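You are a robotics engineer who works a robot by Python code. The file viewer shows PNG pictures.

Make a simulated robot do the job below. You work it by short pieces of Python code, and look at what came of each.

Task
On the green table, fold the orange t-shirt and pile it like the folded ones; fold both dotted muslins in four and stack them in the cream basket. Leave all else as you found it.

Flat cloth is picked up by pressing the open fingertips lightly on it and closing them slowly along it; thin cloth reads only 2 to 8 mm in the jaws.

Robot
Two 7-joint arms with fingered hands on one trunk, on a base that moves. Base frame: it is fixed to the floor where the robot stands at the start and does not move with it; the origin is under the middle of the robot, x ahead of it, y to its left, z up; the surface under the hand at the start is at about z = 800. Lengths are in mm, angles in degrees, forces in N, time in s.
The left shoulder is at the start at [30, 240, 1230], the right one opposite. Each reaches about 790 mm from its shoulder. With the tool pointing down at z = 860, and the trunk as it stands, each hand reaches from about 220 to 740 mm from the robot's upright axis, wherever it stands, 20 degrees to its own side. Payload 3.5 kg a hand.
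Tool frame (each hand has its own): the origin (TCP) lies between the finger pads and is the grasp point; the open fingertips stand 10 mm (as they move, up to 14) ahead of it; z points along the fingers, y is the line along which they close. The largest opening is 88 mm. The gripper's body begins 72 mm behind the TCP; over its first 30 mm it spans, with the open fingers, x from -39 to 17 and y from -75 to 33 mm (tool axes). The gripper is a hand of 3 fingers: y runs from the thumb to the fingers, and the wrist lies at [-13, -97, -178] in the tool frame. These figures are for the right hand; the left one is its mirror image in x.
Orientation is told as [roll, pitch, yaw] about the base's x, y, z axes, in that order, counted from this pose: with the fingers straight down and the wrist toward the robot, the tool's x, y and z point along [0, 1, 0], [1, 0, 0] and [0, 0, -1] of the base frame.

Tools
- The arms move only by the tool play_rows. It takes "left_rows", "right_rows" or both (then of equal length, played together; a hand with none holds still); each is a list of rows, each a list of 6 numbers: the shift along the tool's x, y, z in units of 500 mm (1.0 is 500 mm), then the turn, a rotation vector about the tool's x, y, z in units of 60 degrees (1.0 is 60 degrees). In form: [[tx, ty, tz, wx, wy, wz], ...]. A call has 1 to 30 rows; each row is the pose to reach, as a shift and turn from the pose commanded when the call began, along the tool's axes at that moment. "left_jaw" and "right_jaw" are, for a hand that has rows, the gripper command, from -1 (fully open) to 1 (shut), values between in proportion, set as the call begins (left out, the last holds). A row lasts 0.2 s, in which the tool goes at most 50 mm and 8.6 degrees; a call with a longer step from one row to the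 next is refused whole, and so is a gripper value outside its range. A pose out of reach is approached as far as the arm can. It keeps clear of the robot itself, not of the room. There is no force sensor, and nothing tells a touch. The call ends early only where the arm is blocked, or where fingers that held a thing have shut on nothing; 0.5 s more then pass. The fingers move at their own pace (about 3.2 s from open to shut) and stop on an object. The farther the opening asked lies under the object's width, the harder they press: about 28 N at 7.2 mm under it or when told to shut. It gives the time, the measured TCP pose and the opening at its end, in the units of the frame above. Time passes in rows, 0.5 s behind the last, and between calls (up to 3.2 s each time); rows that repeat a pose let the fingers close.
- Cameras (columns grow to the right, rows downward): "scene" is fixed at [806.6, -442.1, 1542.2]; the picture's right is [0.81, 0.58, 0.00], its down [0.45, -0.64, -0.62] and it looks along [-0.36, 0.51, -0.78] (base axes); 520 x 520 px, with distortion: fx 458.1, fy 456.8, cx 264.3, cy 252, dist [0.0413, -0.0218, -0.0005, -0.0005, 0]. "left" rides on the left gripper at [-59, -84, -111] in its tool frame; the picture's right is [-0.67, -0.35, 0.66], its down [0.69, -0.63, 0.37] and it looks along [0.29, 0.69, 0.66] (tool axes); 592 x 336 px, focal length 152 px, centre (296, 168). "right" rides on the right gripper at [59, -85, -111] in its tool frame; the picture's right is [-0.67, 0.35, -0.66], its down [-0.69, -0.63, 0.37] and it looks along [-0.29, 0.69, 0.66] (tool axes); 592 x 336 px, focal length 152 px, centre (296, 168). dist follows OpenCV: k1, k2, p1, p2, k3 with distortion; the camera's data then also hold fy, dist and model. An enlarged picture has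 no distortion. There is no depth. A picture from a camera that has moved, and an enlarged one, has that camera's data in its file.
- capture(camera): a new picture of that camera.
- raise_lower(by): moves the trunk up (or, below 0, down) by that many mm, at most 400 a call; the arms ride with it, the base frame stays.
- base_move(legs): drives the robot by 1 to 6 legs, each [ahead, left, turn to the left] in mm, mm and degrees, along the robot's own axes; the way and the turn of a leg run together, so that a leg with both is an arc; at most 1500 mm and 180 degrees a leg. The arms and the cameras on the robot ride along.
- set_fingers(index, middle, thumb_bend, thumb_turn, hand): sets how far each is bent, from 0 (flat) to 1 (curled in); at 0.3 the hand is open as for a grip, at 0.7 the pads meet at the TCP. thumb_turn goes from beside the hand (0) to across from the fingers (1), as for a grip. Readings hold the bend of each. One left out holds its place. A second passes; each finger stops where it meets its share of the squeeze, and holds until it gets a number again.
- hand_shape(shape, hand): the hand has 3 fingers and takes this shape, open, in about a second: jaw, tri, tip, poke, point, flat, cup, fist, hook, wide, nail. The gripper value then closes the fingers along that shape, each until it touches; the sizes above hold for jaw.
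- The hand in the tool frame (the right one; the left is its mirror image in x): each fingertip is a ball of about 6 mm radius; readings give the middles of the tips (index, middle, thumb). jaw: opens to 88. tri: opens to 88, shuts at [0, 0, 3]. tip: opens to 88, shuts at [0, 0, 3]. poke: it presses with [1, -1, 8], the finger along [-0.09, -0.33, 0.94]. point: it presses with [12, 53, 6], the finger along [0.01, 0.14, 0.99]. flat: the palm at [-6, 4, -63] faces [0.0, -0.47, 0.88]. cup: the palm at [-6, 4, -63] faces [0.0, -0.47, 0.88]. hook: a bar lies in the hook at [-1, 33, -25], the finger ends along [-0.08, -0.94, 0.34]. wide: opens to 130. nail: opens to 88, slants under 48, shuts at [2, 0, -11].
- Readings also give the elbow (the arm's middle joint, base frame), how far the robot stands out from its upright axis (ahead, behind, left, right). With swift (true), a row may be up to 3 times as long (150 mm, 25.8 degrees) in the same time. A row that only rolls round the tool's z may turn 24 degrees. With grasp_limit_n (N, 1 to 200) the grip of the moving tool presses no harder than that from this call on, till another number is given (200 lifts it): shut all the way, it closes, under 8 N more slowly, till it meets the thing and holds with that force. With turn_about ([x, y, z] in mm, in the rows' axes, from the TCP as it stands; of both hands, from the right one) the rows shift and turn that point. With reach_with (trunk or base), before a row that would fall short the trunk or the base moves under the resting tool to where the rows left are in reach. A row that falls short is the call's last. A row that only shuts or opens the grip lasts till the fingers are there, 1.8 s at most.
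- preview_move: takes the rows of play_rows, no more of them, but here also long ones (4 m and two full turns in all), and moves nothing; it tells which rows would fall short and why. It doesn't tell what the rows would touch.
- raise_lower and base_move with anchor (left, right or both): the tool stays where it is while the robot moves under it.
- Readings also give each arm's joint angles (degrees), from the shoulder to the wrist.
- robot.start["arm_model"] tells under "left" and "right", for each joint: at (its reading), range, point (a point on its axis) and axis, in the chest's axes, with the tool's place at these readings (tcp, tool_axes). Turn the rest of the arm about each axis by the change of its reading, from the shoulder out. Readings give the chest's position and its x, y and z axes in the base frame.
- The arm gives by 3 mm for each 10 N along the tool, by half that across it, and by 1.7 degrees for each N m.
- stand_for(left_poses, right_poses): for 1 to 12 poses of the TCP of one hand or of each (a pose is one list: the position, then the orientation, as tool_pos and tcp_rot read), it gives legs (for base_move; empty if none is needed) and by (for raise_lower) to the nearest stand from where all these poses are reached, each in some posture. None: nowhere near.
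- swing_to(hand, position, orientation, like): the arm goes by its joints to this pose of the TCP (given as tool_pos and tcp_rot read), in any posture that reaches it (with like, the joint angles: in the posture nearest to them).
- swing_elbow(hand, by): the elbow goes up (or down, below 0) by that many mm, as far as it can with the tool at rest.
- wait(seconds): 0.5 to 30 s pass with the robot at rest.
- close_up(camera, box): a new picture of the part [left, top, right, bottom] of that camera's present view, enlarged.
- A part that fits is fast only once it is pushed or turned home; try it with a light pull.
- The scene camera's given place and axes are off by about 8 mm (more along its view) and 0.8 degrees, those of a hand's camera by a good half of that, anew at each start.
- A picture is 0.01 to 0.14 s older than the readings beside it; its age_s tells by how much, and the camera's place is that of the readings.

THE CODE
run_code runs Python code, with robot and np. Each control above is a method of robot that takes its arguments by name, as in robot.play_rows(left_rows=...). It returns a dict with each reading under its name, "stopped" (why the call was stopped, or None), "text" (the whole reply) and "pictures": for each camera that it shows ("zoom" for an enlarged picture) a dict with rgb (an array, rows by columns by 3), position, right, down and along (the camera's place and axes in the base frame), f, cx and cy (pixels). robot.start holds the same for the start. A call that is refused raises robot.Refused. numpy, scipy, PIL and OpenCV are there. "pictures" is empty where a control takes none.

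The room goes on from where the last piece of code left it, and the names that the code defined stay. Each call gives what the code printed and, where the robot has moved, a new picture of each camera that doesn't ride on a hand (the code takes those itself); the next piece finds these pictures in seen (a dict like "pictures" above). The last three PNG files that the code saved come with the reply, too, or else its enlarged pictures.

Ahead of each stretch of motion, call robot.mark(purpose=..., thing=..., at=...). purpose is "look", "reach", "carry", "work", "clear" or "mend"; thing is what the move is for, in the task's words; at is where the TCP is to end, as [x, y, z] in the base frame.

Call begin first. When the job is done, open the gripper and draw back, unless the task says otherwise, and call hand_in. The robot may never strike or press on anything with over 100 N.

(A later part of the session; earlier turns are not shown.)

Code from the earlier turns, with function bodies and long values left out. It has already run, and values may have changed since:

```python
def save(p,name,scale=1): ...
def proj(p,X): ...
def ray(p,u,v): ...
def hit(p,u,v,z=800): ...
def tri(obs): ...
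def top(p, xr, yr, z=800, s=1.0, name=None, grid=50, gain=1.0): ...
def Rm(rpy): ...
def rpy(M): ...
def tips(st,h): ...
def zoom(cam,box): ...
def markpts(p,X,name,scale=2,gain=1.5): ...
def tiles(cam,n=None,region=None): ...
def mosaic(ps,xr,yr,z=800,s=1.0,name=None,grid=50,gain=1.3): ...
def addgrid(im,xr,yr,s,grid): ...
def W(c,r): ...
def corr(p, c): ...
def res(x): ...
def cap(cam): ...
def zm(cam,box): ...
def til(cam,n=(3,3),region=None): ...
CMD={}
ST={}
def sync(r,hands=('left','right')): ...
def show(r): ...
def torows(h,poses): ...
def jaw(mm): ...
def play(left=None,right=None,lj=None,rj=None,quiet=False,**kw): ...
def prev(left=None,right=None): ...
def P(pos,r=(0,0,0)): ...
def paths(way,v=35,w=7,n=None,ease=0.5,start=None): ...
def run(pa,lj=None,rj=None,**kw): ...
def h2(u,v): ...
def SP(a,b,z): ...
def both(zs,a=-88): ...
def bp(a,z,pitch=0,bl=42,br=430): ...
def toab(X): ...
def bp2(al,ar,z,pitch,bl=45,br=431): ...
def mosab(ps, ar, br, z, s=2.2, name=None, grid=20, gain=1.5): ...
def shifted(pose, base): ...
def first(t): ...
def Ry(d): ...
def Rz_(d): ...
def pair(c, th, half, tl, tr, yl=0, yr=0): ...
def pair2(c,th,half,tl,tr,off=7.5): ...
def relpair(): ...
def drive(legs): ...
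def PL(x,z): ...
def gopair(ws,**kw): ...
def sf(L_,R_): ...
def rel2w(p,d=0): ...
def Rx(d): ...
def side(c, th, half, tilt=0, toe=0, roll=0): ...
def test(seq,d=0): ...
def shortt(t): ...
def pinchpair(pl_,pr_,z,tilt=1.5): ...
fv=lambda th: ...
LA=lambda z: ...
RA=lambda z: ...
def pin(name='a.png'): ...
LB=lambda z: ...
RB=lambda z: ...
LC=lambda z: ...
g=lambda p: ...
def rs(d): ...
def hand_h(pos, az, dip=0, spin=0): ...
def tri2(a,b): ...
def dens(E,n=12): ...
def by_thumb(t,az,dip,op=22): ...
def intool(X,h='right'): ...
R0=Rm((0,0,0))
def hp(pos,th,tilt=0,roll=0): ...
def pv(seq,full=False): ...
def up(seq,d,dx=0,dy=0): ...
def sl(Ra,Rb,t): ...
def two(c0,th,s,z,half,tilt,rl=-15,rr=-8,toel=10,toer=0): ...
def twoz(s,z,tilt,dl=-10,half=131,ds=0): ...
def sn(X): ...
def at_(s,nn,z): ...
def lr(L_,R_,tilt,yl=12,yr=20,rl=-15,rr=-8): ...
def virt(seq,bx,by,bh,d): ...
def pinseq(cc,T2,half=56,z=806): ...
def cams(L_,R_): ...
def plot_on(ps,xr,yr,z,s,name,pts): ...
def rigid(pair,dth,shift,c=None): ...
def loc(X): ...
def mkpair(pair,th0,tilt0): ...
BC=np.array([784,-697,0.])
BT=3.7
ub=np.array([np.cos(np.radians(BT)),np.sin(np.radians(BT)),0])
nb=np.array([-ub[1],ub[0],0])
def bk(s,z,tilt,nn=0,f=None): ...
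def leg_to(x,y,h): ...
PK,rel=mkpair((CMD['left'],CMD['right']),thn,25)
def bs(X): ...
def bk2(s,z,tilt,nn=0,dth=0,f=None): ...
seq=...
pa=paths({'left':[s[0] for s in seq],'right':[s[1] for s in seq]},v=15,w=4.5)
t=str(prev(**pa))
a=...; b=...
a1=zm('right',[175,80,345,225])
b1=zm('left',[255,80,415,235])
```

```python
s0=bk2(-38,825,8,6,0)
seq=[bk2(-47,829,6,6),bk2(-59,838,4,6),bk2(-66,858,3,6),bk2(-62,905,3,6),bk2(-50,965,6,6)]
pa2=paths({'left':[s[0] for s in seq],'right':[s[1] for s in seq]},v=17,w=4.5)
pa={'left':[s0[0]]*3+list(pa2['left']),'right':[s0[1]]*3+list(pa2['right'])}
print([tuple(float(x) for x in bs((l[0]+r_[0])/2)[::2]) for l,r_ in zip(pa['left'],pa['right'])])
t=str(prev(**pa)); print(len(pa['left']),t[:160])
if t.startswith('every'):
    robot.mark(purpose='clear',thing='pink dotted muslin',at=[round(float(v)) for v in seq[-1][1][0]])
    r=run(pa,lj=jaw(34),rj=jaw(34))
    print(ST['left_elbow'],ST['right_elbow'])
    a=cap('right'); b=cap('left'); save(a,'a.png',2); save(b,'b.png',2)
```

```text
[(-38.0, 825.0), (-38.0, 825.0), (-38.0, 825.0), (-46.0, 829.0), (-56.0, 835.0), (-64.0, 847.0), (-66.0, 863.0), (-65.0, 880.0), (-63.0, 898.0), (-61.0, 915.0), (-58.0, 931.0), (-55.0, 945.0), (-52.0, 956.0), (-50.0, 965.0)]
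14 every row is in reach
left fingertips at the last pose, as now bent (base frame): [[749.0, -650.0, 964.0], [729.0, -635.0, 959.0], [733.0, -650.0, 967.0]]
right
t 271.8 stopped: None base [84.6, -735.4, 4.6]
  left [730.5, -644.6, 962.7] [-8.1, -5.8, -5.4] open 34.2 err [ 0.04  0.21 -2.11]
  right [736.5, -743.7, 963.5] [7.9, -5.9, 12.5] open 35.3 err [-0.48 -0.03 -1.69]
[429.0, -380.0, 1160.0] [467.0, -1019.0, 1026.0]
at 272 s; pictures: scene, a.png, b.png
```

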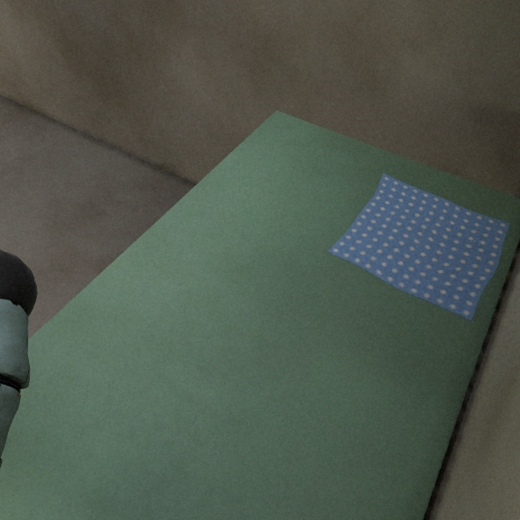

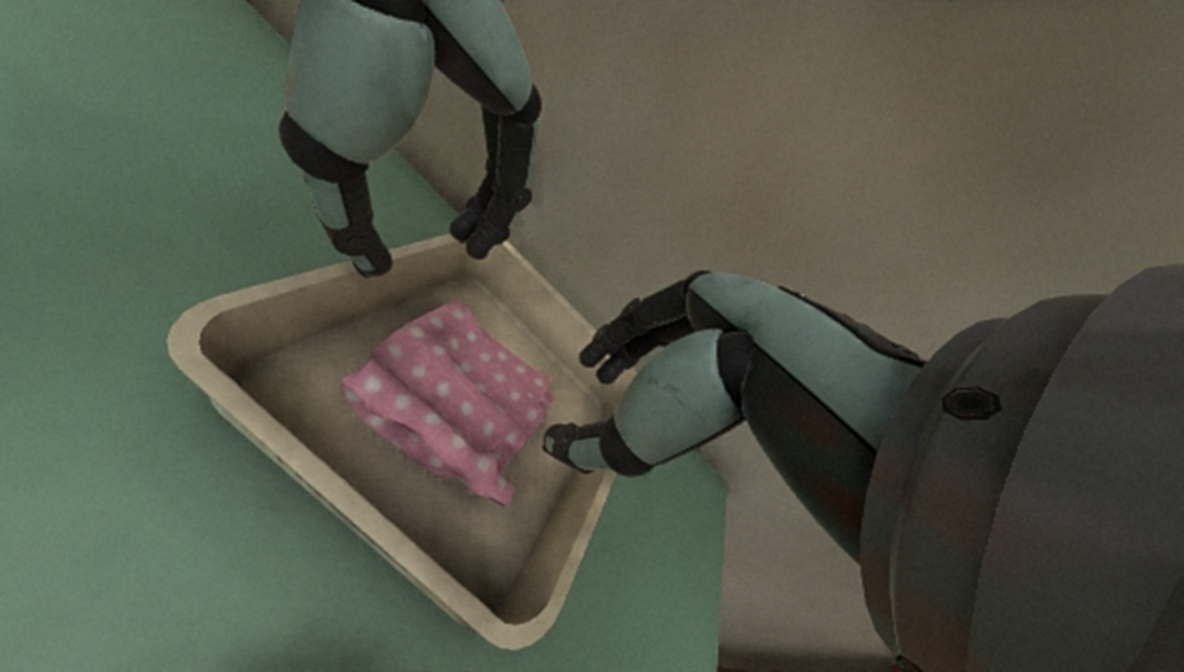

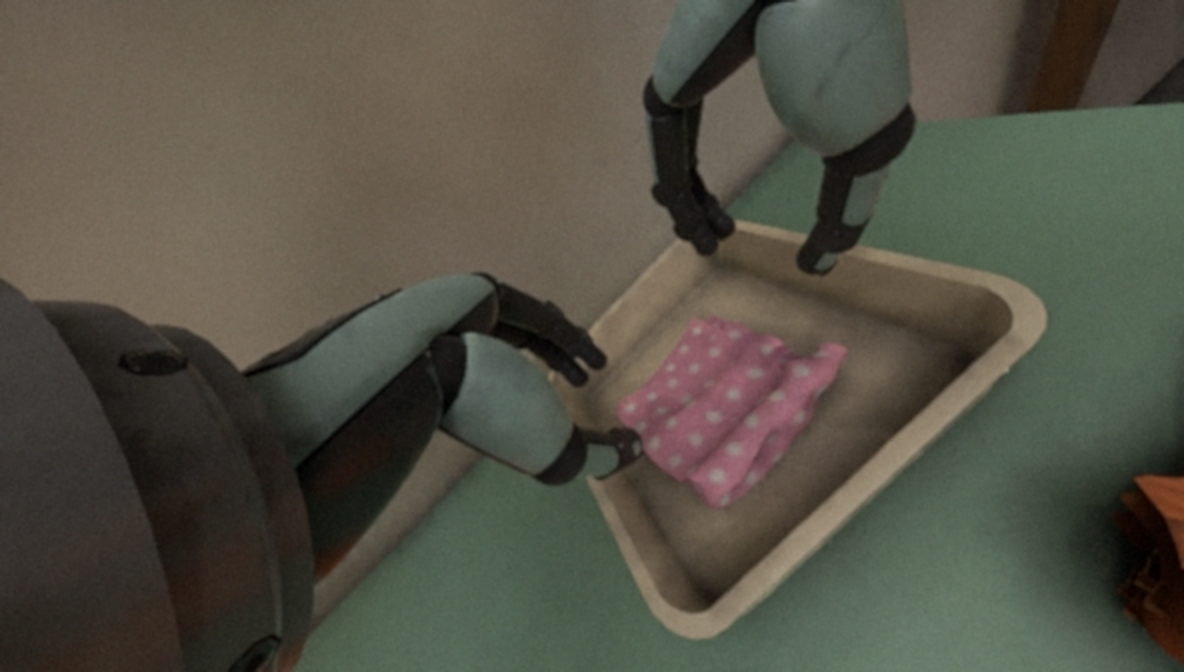

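```python
a1=zm('right',[160,140,290,262]); b1=zm('left',[298,148,432,262]); save(a1,'a.png',2); save(b1,'b.png',2)
mosaic([a1],(670,890),(-810,-580),z=815,s=4,name='m.png',grid=50)
```

```text
at 272 s; pictures: a.png, b.png, m.png
```

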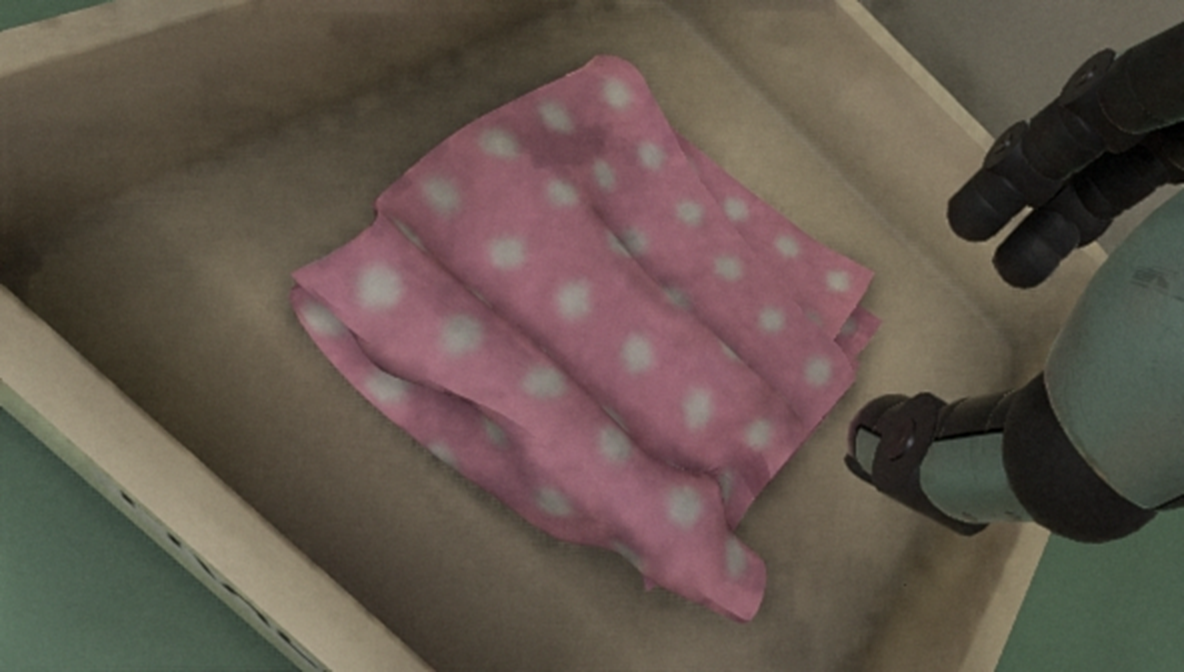

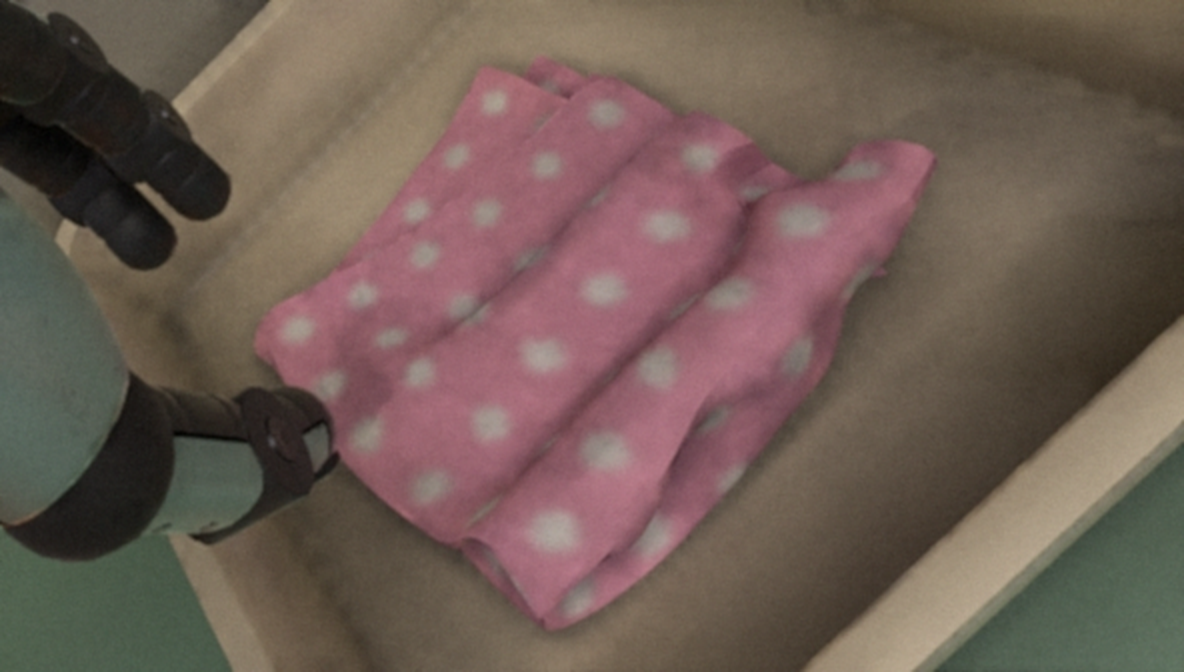

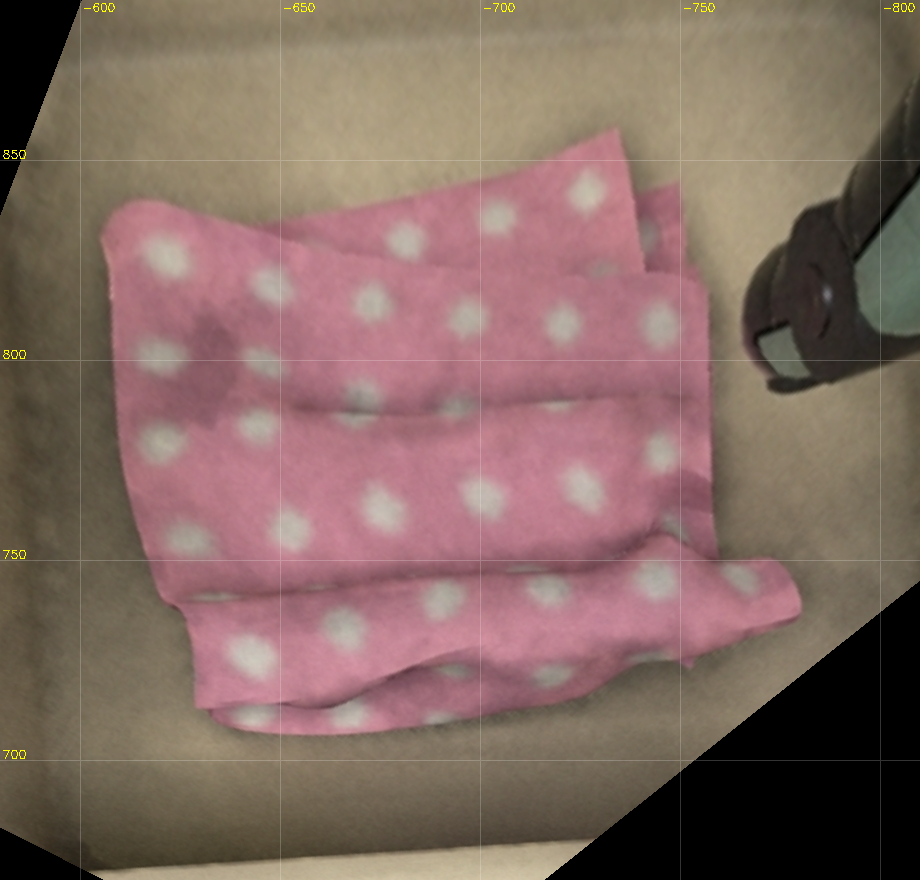

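```python
rows={'c11':([(617,92),(651,155),(689,211),(728,266),(771,319),(817,371)],[(296,328),(361,295),(424,256),(485,212),(545,164),(605,113)]),
'c10':([(555,116),(603,176),(630,241)],[(328,384),(389,338),(462,307)]),
'c9':([(497,143),(562,192)],[(367,435),(419,372)]),
'c8':([(438,193),(506,252),(573,300),(638,353),(697,408),(758,433)],[(430,486),(490,423),(543,356),(604,289),(665,226),(700,157)]),
'c6':([(379,286),(460,334),(544,381),(613,442),(682,507),(738,556)],[(553,531),(604,451),(657,368),(728,294),(803,219),(860,170)]),
'c5':([(320,320),(385,386),(553,500)],[(578,600),(655,540),(797,355)]),
'in':([(735,209),(787,245),(838,281)],[(415,211),(455,156),(494,102)]),
'corn':([(875,272),(882,322),(752,622),(292,274)],[(483,67),(540,56),(936,156),(543,620)])}
for k,(A,B) in rows.items():
    print(k,[(tuple(int(x) for x in bs(X)),round(float(e[0]),1)) for X,e in (tri([(a1,*h2(*p)),(b1,*h2(*q))]) for p,q in zip(A,B))])
```

```text
c11 [((42, 70, 822), 0.3), ((39, 47, 813), 0.3), ((32, 23, 814), 0.5), ((26, -1, 816), 0.2), ((21, -25, 818), 0.0), ((18, -49, 820), 0.1)]
c10 [((17, 73, 822), 0.2), ((18, 50, 815), 0.1), ((6, 26, 817), 0.1)]
c9 [((-8, 73, 827), 0.3), ((-5, 49, 828), 0.4)]
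c8 [((-32, 67, 829), 0.3), ((-29, 44, 824), 0.4), ((-27, 21, 827), 0.4), ((-27, -4, 830), 0.5), ((-26, -27, 830), 0.2), ((-26, -44, 843), 0.3)]
c6 [((-65, 49, 843), 0.6), ((-62, 28, 846), 0.4), ((-58, 6, 849), 0.5), ((-58, -17, 852), 0.3), ((-59, -40, 853), 0.1), ((-55, -61, 843), 0.8)]
c5 [((-70, 58, 814), 0.7), ((-72, 34, 816), 1.1), ((-74, -17, 843), 0.5)]
in [((50, 13, 810), 0.2), ((51, -10, 814), 0.2), ((56, -34, 815), 0.1)]
corn [((70, -42, 816), 0.6), ((58, -57, 813), 0.4), ((-60, -76, 833), 0.8), ((-74, 65, 835), 1.1)]
at 272 s; pictures: none, as the robot has not moved
```

```python
def bh(s,nn,z,tilt,toe,roll,hand):
    sg=1 if hand=='left' else -1
    return (BC+s*ub+nn*nb+np.array([0,0,z]),Rz_(BT)@Ry(-tilt)@Rz_(-sg*toe)@Rx(-sg*roll)@R0)
print(ST['left_fingertips'],ST['right_fingertips'])
Rq=[bh(-20,-38,885,3,8,8,'right'),bh(-5,-34,845,1,7,7,'right'),bh(-4,-34,819.5,1,7,7,'right')]
Lq=[bh(-45,62,935,5,10,10,'left'),bh(-35,66,905,4,11,11,'left'),bh(-30,66,890,4,11,11,'left')]
pa=paths({'left':Lq,'right':Rq},v=18,w=5)
print([int(np.linalg.norm(np.subtract(*cams(l,r_)))) for l,r_ in zip(pa['left'],pa['right'])])
ext=pv([(Lq[-1],Rq[-1]),(Lq[-1],bh(12,-34,819.5,1,7,7,'right'))]); print(ext)
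t=str(prev(**pa)); print(len(pa['left']),t[:400])
```

```text
[[-5.3, 22.5, 4.4], [9.6, 22.8, 4.6], [0.1, -24.3, 1.8]] [[4.7, 22.9, 3.6], [-9.4, 23.1, 3.8], [0.4, -23.7, 2.0]]
[45, 47, 52, 58, 65, 72, 77, 80, 82, 85, 88]
OK
11 every row is in reach
left fingertips at the last pose, as now bent (base frame): [[772.0, -641.0, 887.0], [774.0, -627.0, 885.0], [726.0, -630.0, 885.0]]
right fingertips at the last pose, as now bent (base frame): [[803.0, -721.0, 816.0], [806.0, -735.0, 814.0], [758.0, -735.0, 816.0]]
at 272 s; pictures: scene
```

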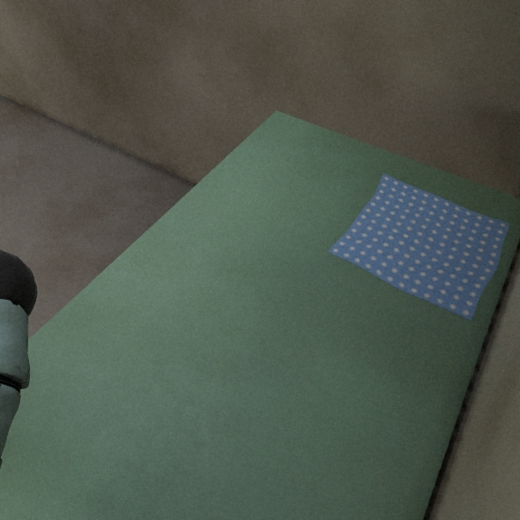

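```python
Rq=[bh(-20,-38,885,3,8,8,'right'),bh(-5,-34,845,2,7,6,'right'),bh(-4,-34,819.5,2,7,4,'right')]
pa=paths({'left':Lq,'right':Rq},v=18,w=5)
print([int(np.linalg.norm(np.subtract(*cams(l,r_)))) for l,r_ in zip(pa['left'],pa['right'])])
robot.mark(purpose='work',thing='pink dotted muslin',at=[round(float(v)) for v in Rq[-1][0]])
r=run(pa,lj=jaw(64))
print([bs(x) for x in tips(ST,'right')],tips(ST,'right')[:,2])
a=cap('right'); b=cap('left')
a1=zm('right',[190,90,380,290]); b1=zm('left',[290,100,470,290]); save(a1,'a.png',2); save(b1,'b.png',2)
```

```text
[45, 47, 52, 58, 65, 72, 77, 79, 82, 85, 87]
t 274.5 stopped: None base [84.6, -735.4, 4.6]
  left [749.7, -632.3, 888.5] [-10.2, -4.0, -7.2] open 62.6 err [-0.1   0.77 -1.5 ]
  right [782.4, -730.5, 818.2] [3.5, -1.8, 11.0] open 35.3 err [ 0.2   0.69 -1.3 ]
[array([ 18., -26., 816.]), array([ 20., -39., 815.]), array([-27., -36., 815.])] [815.61 814.56 815.48]
at 275 s; pictures: scene, a.png, b.png
```

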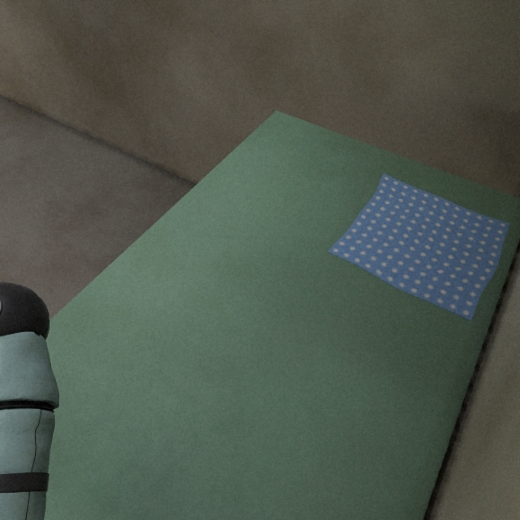

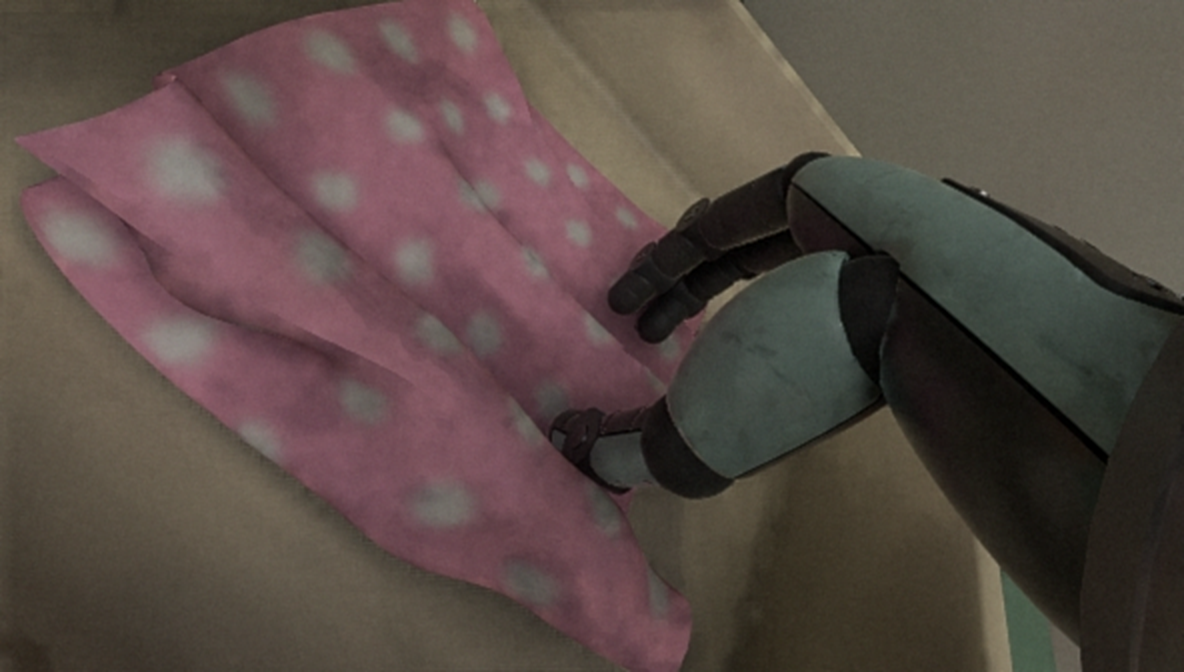

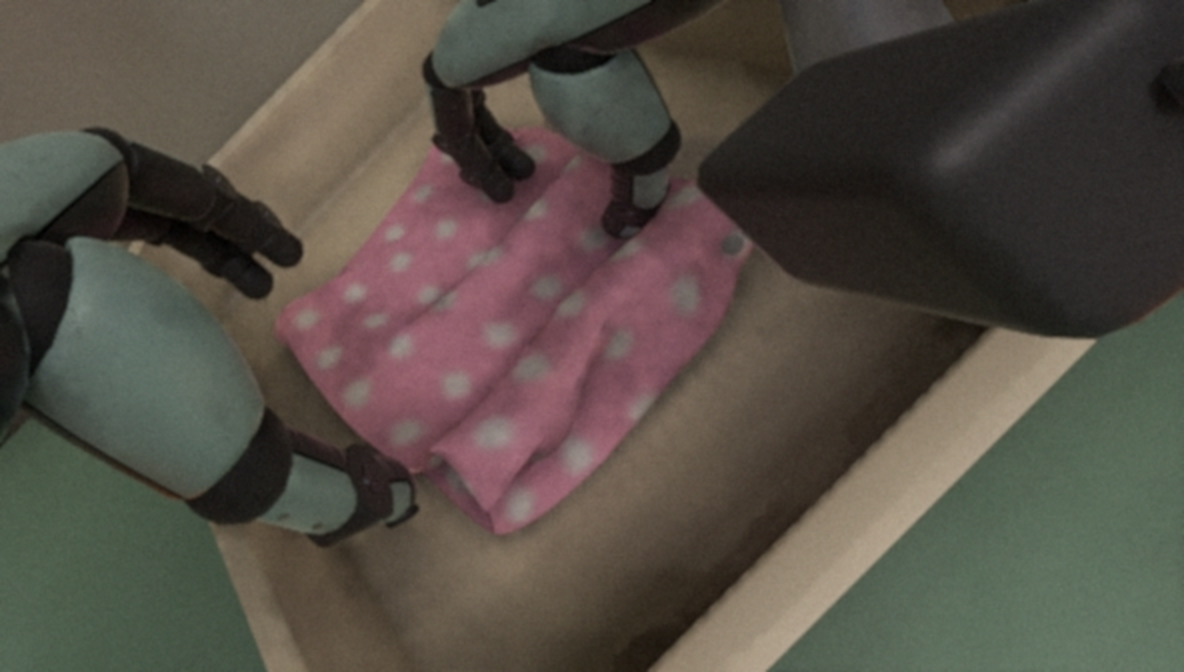

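```python
z0=816.0
r=run({'right':[bh(-4,-34,z0,2,7,4,'right')]})
give=ST['right_tool_pos'][2]-z0+1.3; print('give',give, tips(ST,'right')[:,2])
```

```text
t 275.2 stopped: None base [84.6, -735.4, 4.6]
  left [749.5, -632.8, 888.4] [-10.2, -4.0, -7.1] open 62.6 err [-0.3   0.27 -1.6 ]
  right [781.9, -730.0, 816.7] [3.6, -1.8, 11.0] open 35.3 err [-0.3   1.19  0.7 ]
give 2.0000000000000453 [814.12 813.05 813.99]
at 275 s; pictures: scene
```

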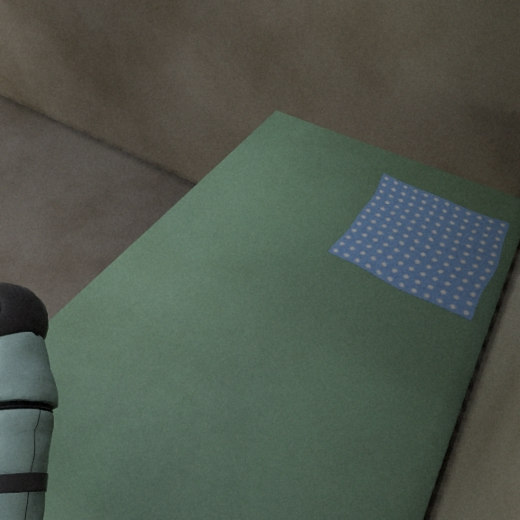

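```python
rows=[bh(-4+15*f,-34,816.5,2,7,4,'right') for f in (0.3,0.5,0.7,0.88,1,1)]
r=run({'right':rows},rj=jaw(65))
print([bs(x) for x in tips(ST,'right')],tips(ST,'right')[:,2])
a1=zm('right',[170,70,380,290]); b1=zm('left',[290,100,470,290]); save(a1,'a.png',2); save(b1,'b.png',2)
```

```text
t 276.8 stopped: None base [84.6, -735.4, 4.6]
  left [750.2, -632.6, 888.0] [-10.2, -4.0, -7.1] open 62.6 err [ 0.4   0.47 -2.  ]
  right [797.4, -728.8, 815.6] [3.6, -1.8, 11.0] open 33.0 err [ 0.23  1.42 -0.9 ]
[array([ 27., -25., 814.]), array([ 39., -38., 813.]), array([ -4., -34., 814.])] [813.69 813.19 813.87]
at 277 s; pictures: scene, a.png, b.png
```

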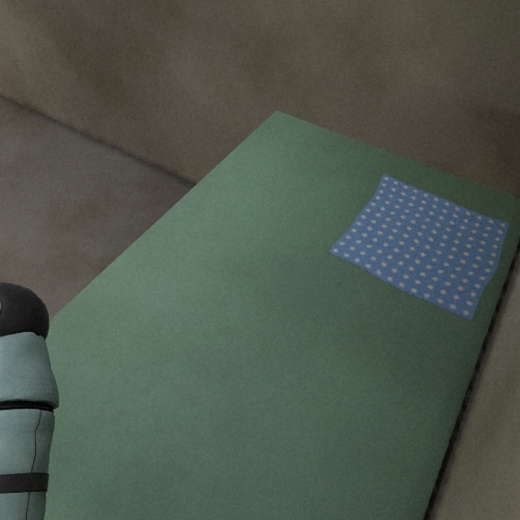

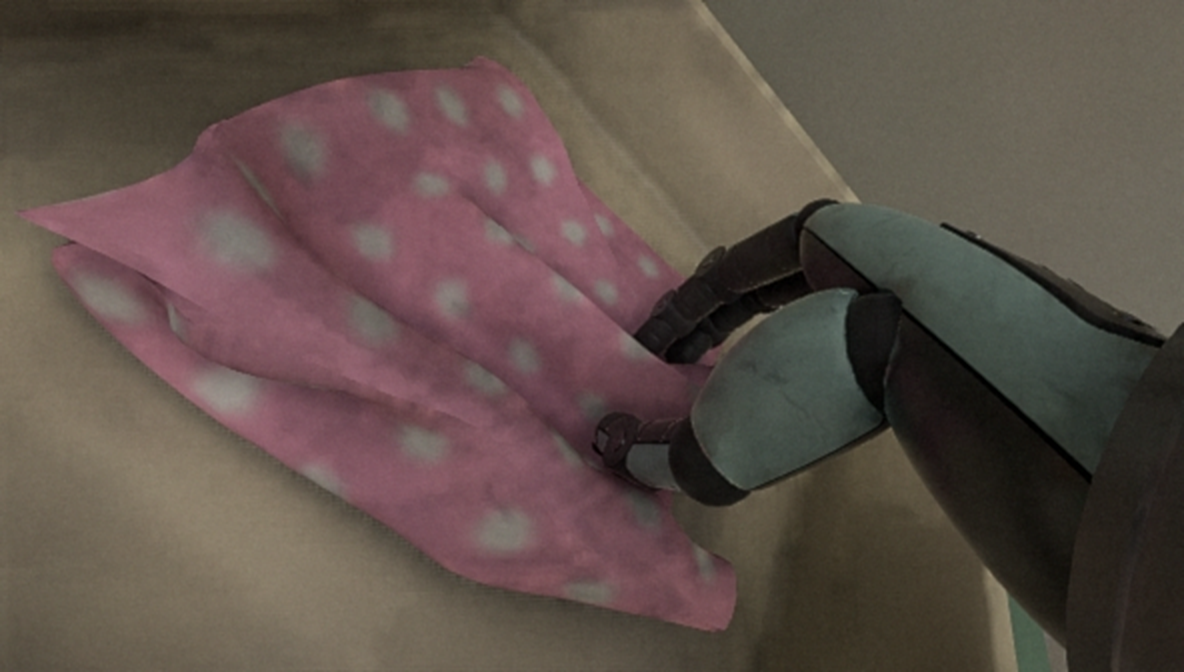

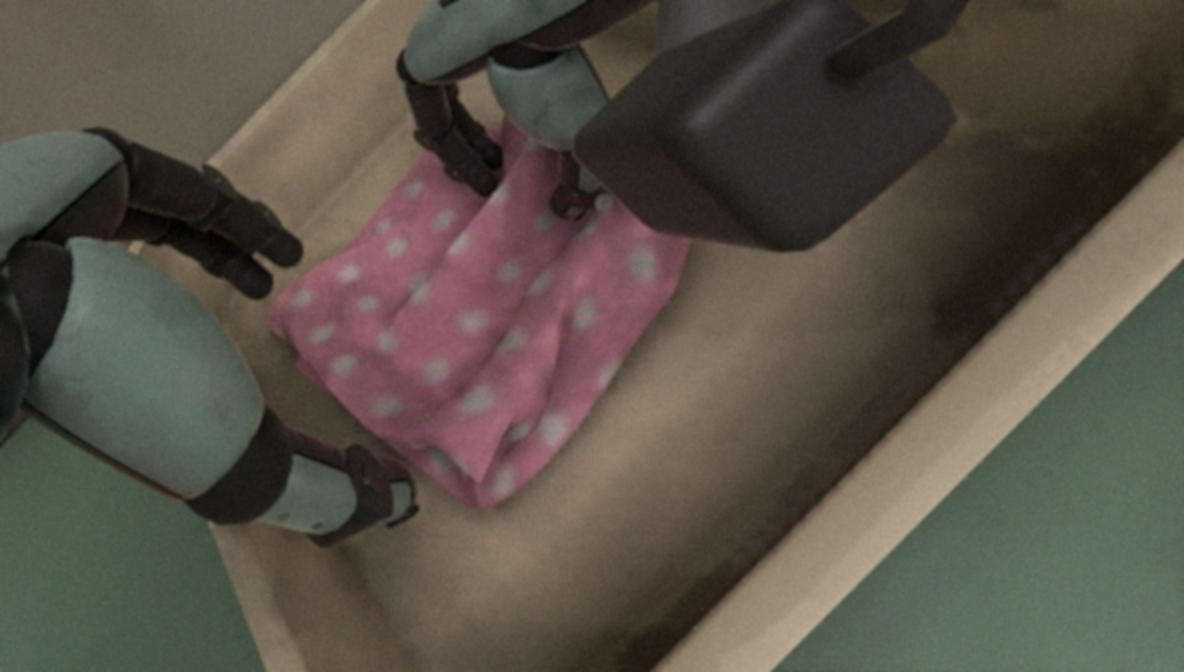

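```python
print(jaw(65),ST['right_bend'],ST['right_fingertips'])
q=robot.capture(camera='right'); print(q['text'][:1200])
a1=zm('right',[170,70,380,290]); save(a1,'a.png',2)
```

```text
-0.4772727272727273 [0.61, 0.53, 0.58, 1.0] [[5.6, 16.8, 2.8], [-8.8, 26.5, 2.7], [0.8, -15.5, 1.3]]
taken
at 277 s; pictures: a.png
```

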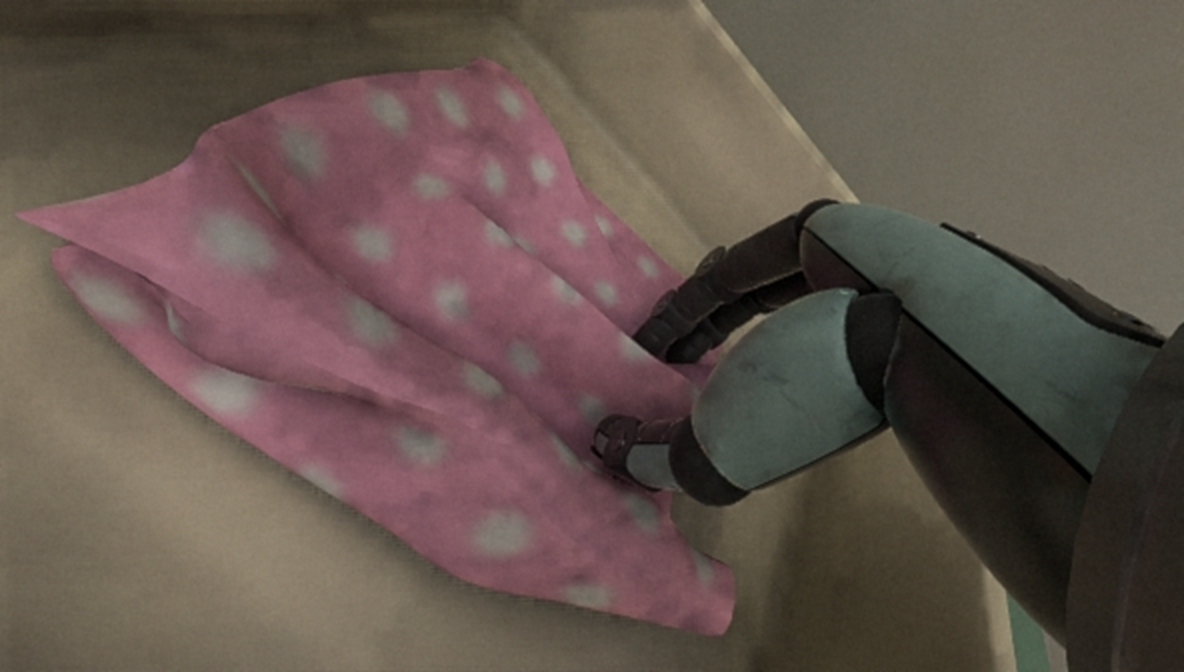

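```python
r=robot.set_fingers(index=0.36,middle=0.31,hand='right')
for k in r:
    if k in ST: ST[k]=r[k]
print(r['stopped'],ST['right_bend'],ST['right_fingertips'],ST['right_tool_pos'],CMD['right'][0])
print([bs(x) for x in tips(ST,'right')],tips(ST,'right')[:,2])
a1=zm('right',[170,70,380,290]); b1=zm('left',[290,100,470,290]); save(a1,'a.png',2); save(b1,'b.png',2)
```

```text
None [0.36, 0.31, 0.58, 1.0] [[5.2, 42.8, 3.8], [-9.4, 47.6, 3.0], [0.2, -17.9, 2.1]] [797.3, -729.0, 816.3] [ 797.17 -730.22  816.5 ]
[array([ 53., -22., 814.]), array([ 60., -36., 814.]), array([ -7., -35., 814.])] [814.18 814.21 813.66]
at 278 s; pictures: scene, a.png, b.png
```

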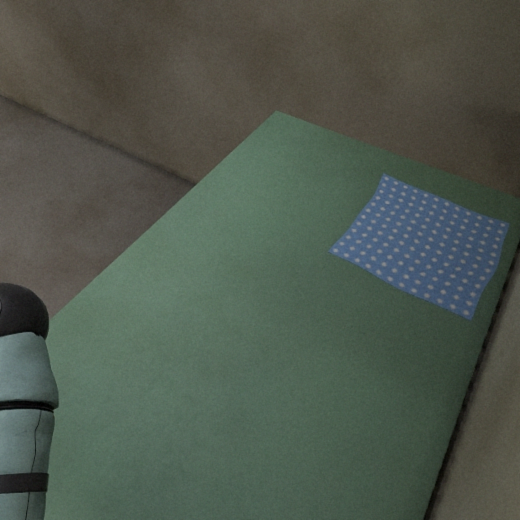

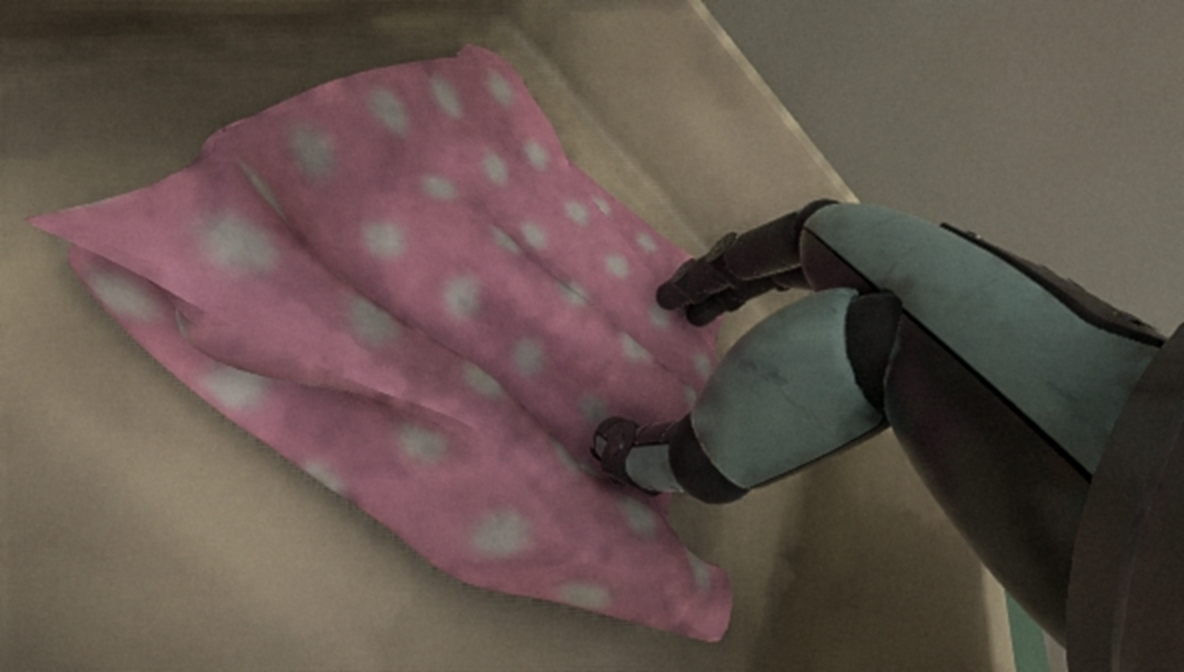

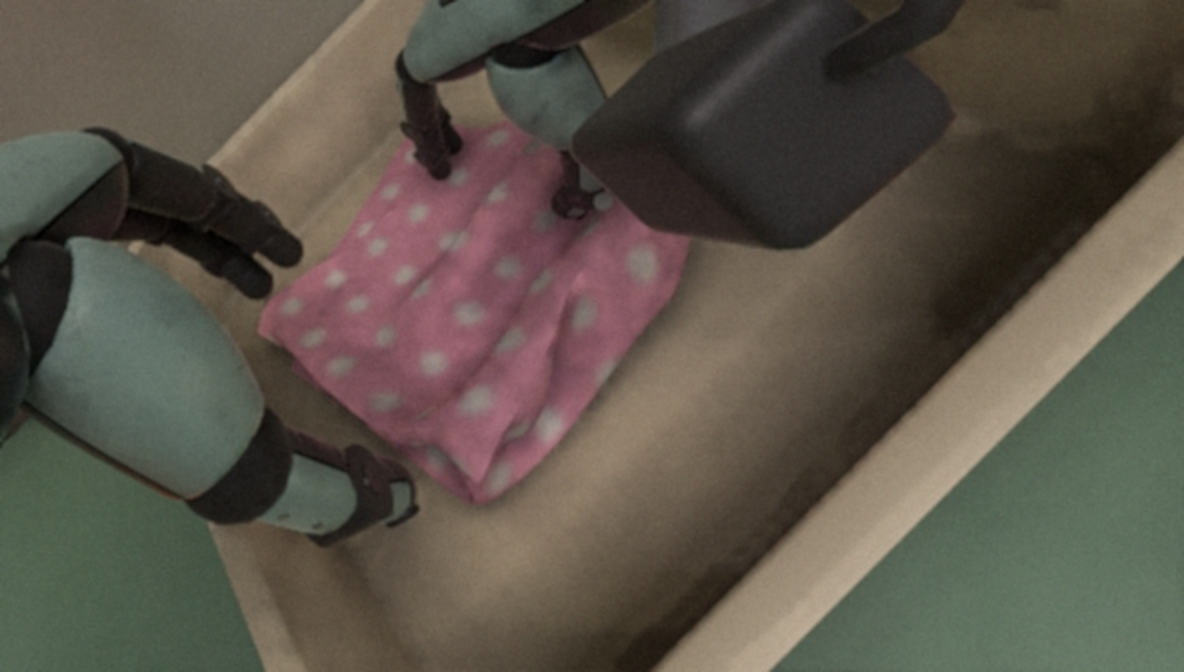

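```python
plot_on([a1],(690,900),(-800,-580),812,4,'m.png',tips(ST,'right'))
plot_on([b1],(690,900),(-800,-580),812,4,'n.png',tips(ST,'right'))
a2=zm('right',[260,120,340,210]); save(a2,'a.png',2)
```

```text
at 278 s; pictures: m.png, n.png, a.png
```

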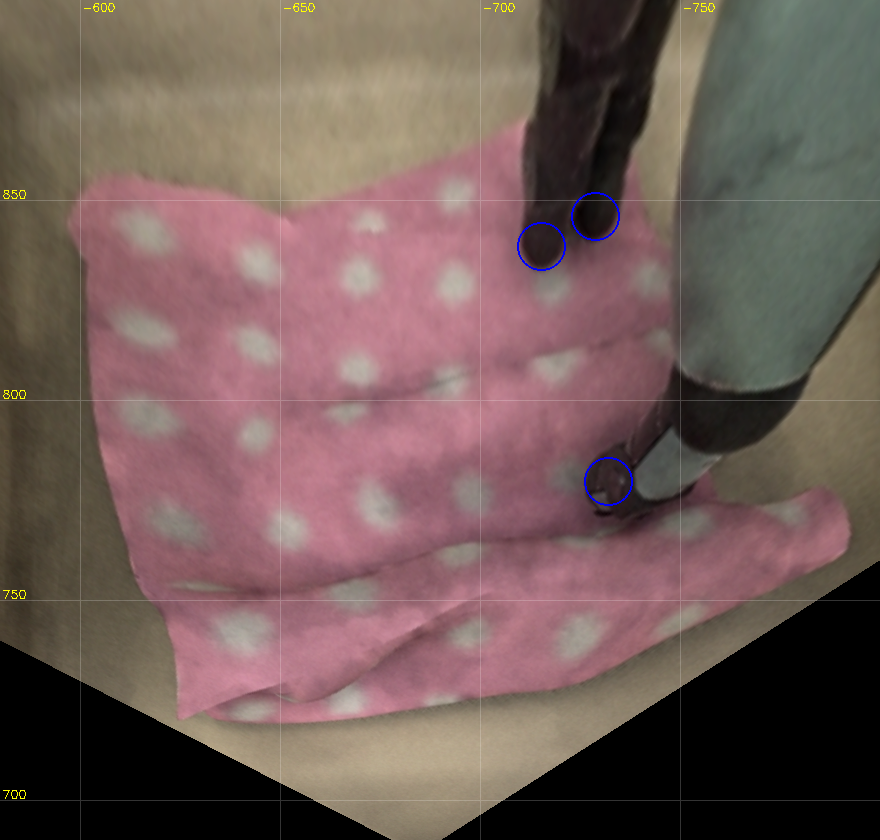

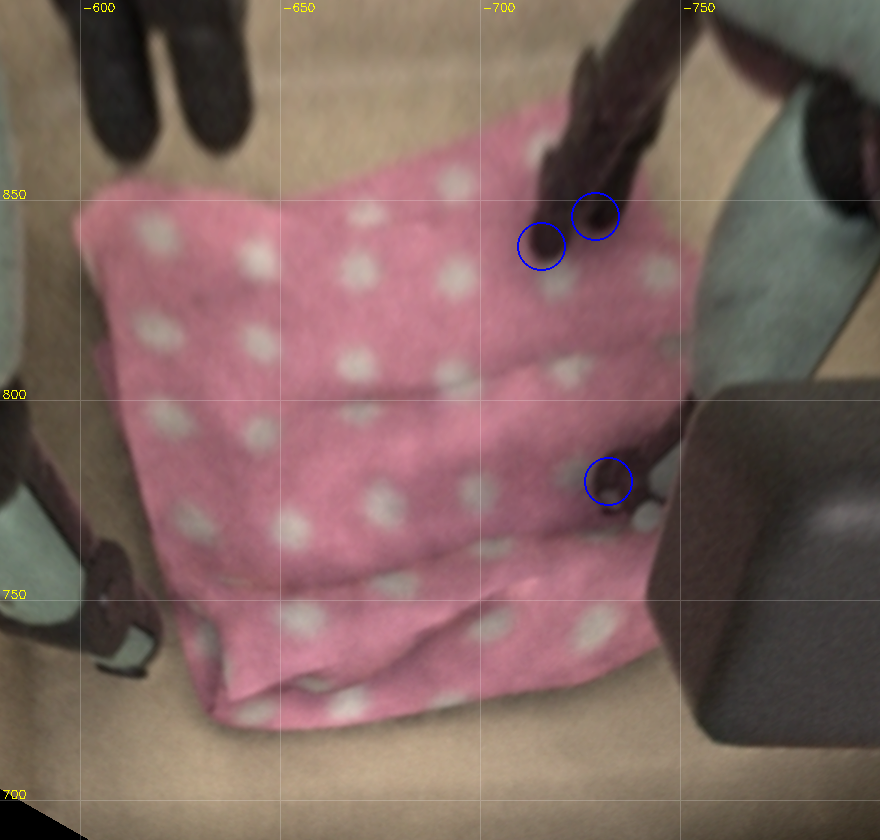

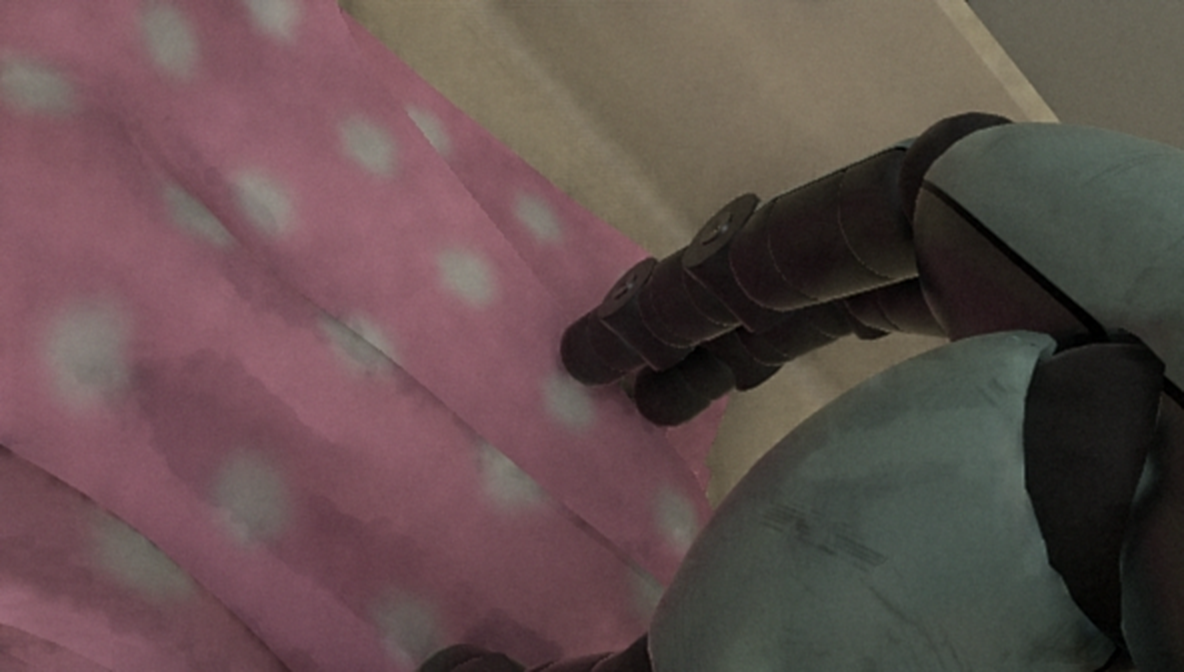

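```python
def upd(r):
    for k in r:
        if k in ST: ST[k]=r[k]
r=run({'right':[bh(13,-34,824,1,7,4,'right'),bh(20,-34,828,1,7,4,'right')]})
r=robot.set_fingers(index=0.575,middle=0.60,thumb_bend=0.43,hand='right'); upd(r)
print(ST['right_fingertips'])
r=run({'right':[bh(20,-34,820,1,7,4,'right'),bh(20,-34,814,1,7,4,'right')]})
print(ST['right_fingertips'],np.round(tips(ST,'right'),1))
a1=zm('right',[170,70,380,290]); save(a1,'a.png',2)
```

```text
t 279.2 stopped: None base [84.6, -735.4, 4.6]
  left [750.1, -632.4, 888.4] [-10.2, -4.0, -7.1] open 62.6 err [ 0.3   0.67 -1.6 ]
  right [806.2, -728.3, 826.4] [3.8, -1.0, 10.9] open 48.7 err [ 0.05  1.34 -1.6 ]
[[4.8, 21.3, 3.9], [-9.3, 17.7, 2.9], [-2.2, -36.0, 1.1]]
t 281.4 stopped: None base [84.6, -735.4, 4.6]
  left [749.4, -632.6, 888.5] [-10.2, -4.1, -7.1] open 62.6 err [-0.4   0.47 -1.5 ]
  right [806.4, -727.9, 816.0] [3.8, -1.2, 11.0] open 42.4 err [0.25 1.74 2.  ]
[[4.6, 20.1, 4.7], [-9.2, 17.3, 3.3], [-2.5, -37.5, 1.6]] [[ 825.3 -719.2  812. ]
 [ 825.2 -733.4  812.5]
 [ 770.1 -737.4  813.5]]
at 281 s; pictures: scene, a.png
```

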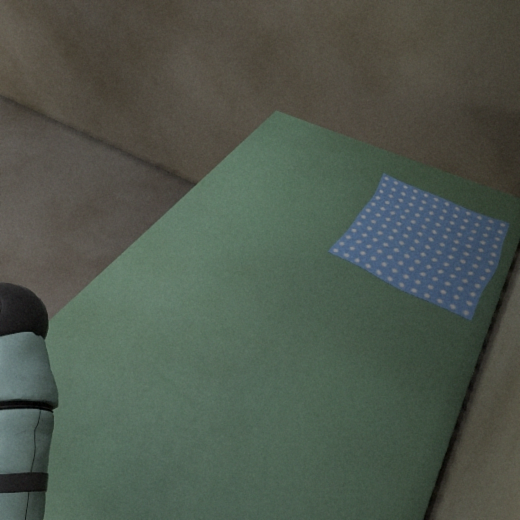

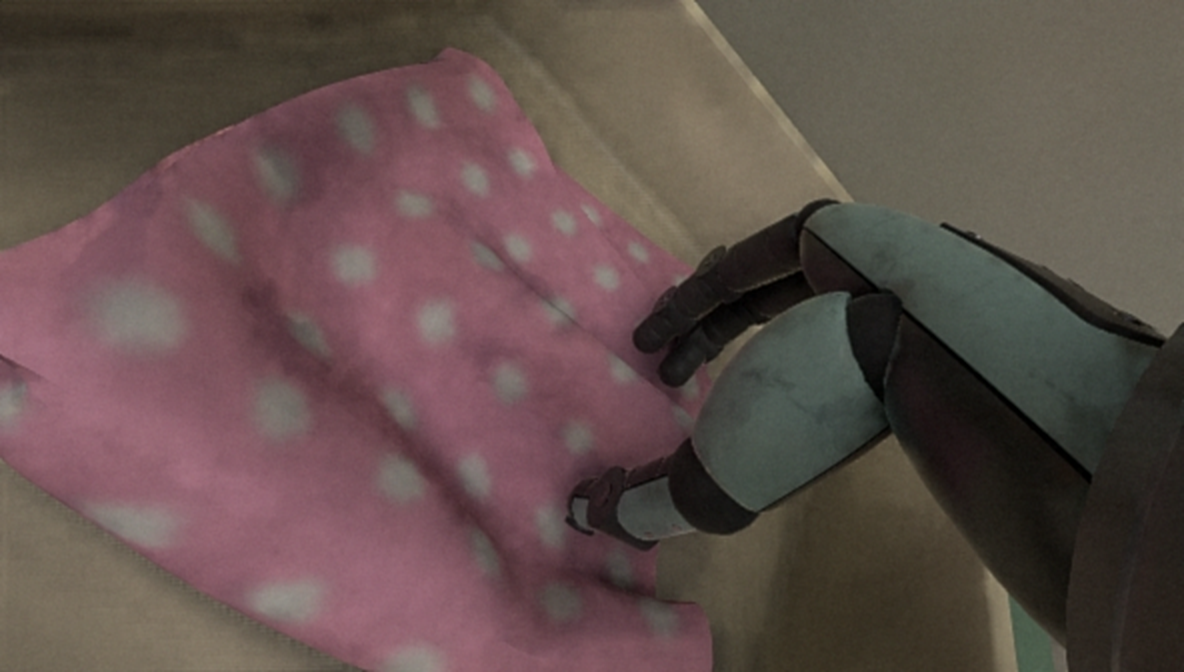

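```python
r=robot.set_fingers(index=0.31,middle=0.32,hand='right'); upd(r)
print(ST['right_fingertips'],ST['right_tool_pos'],np.round(tips(ST,'right'),1))
a1=zm('right',[130,70,380,320]); b1=zm('left',[290,100,470,290]); save(a1,'a.png',2)
plot_on([a1],(690,900),(-800,-580),812,4,'m.png',tips(ST,'right'))
plot_on([b1],(690,900),(-800,-580),812,4,'n.png',tips(ST,'right'))
```

```text
[[5.1, 37.1, 3.8], [-9.0, 44.0, 3.5], [-1.5, -35.7, 2.1]] [806.2, -727.9, 815.9] [[ 841.7 -715.6  813.2]
 [ 851.1 -728.1  812.7]
 [ 771.5 -736.   813. ]]
at 283 s; pictures: scene, a.png, m.png, n.png
```

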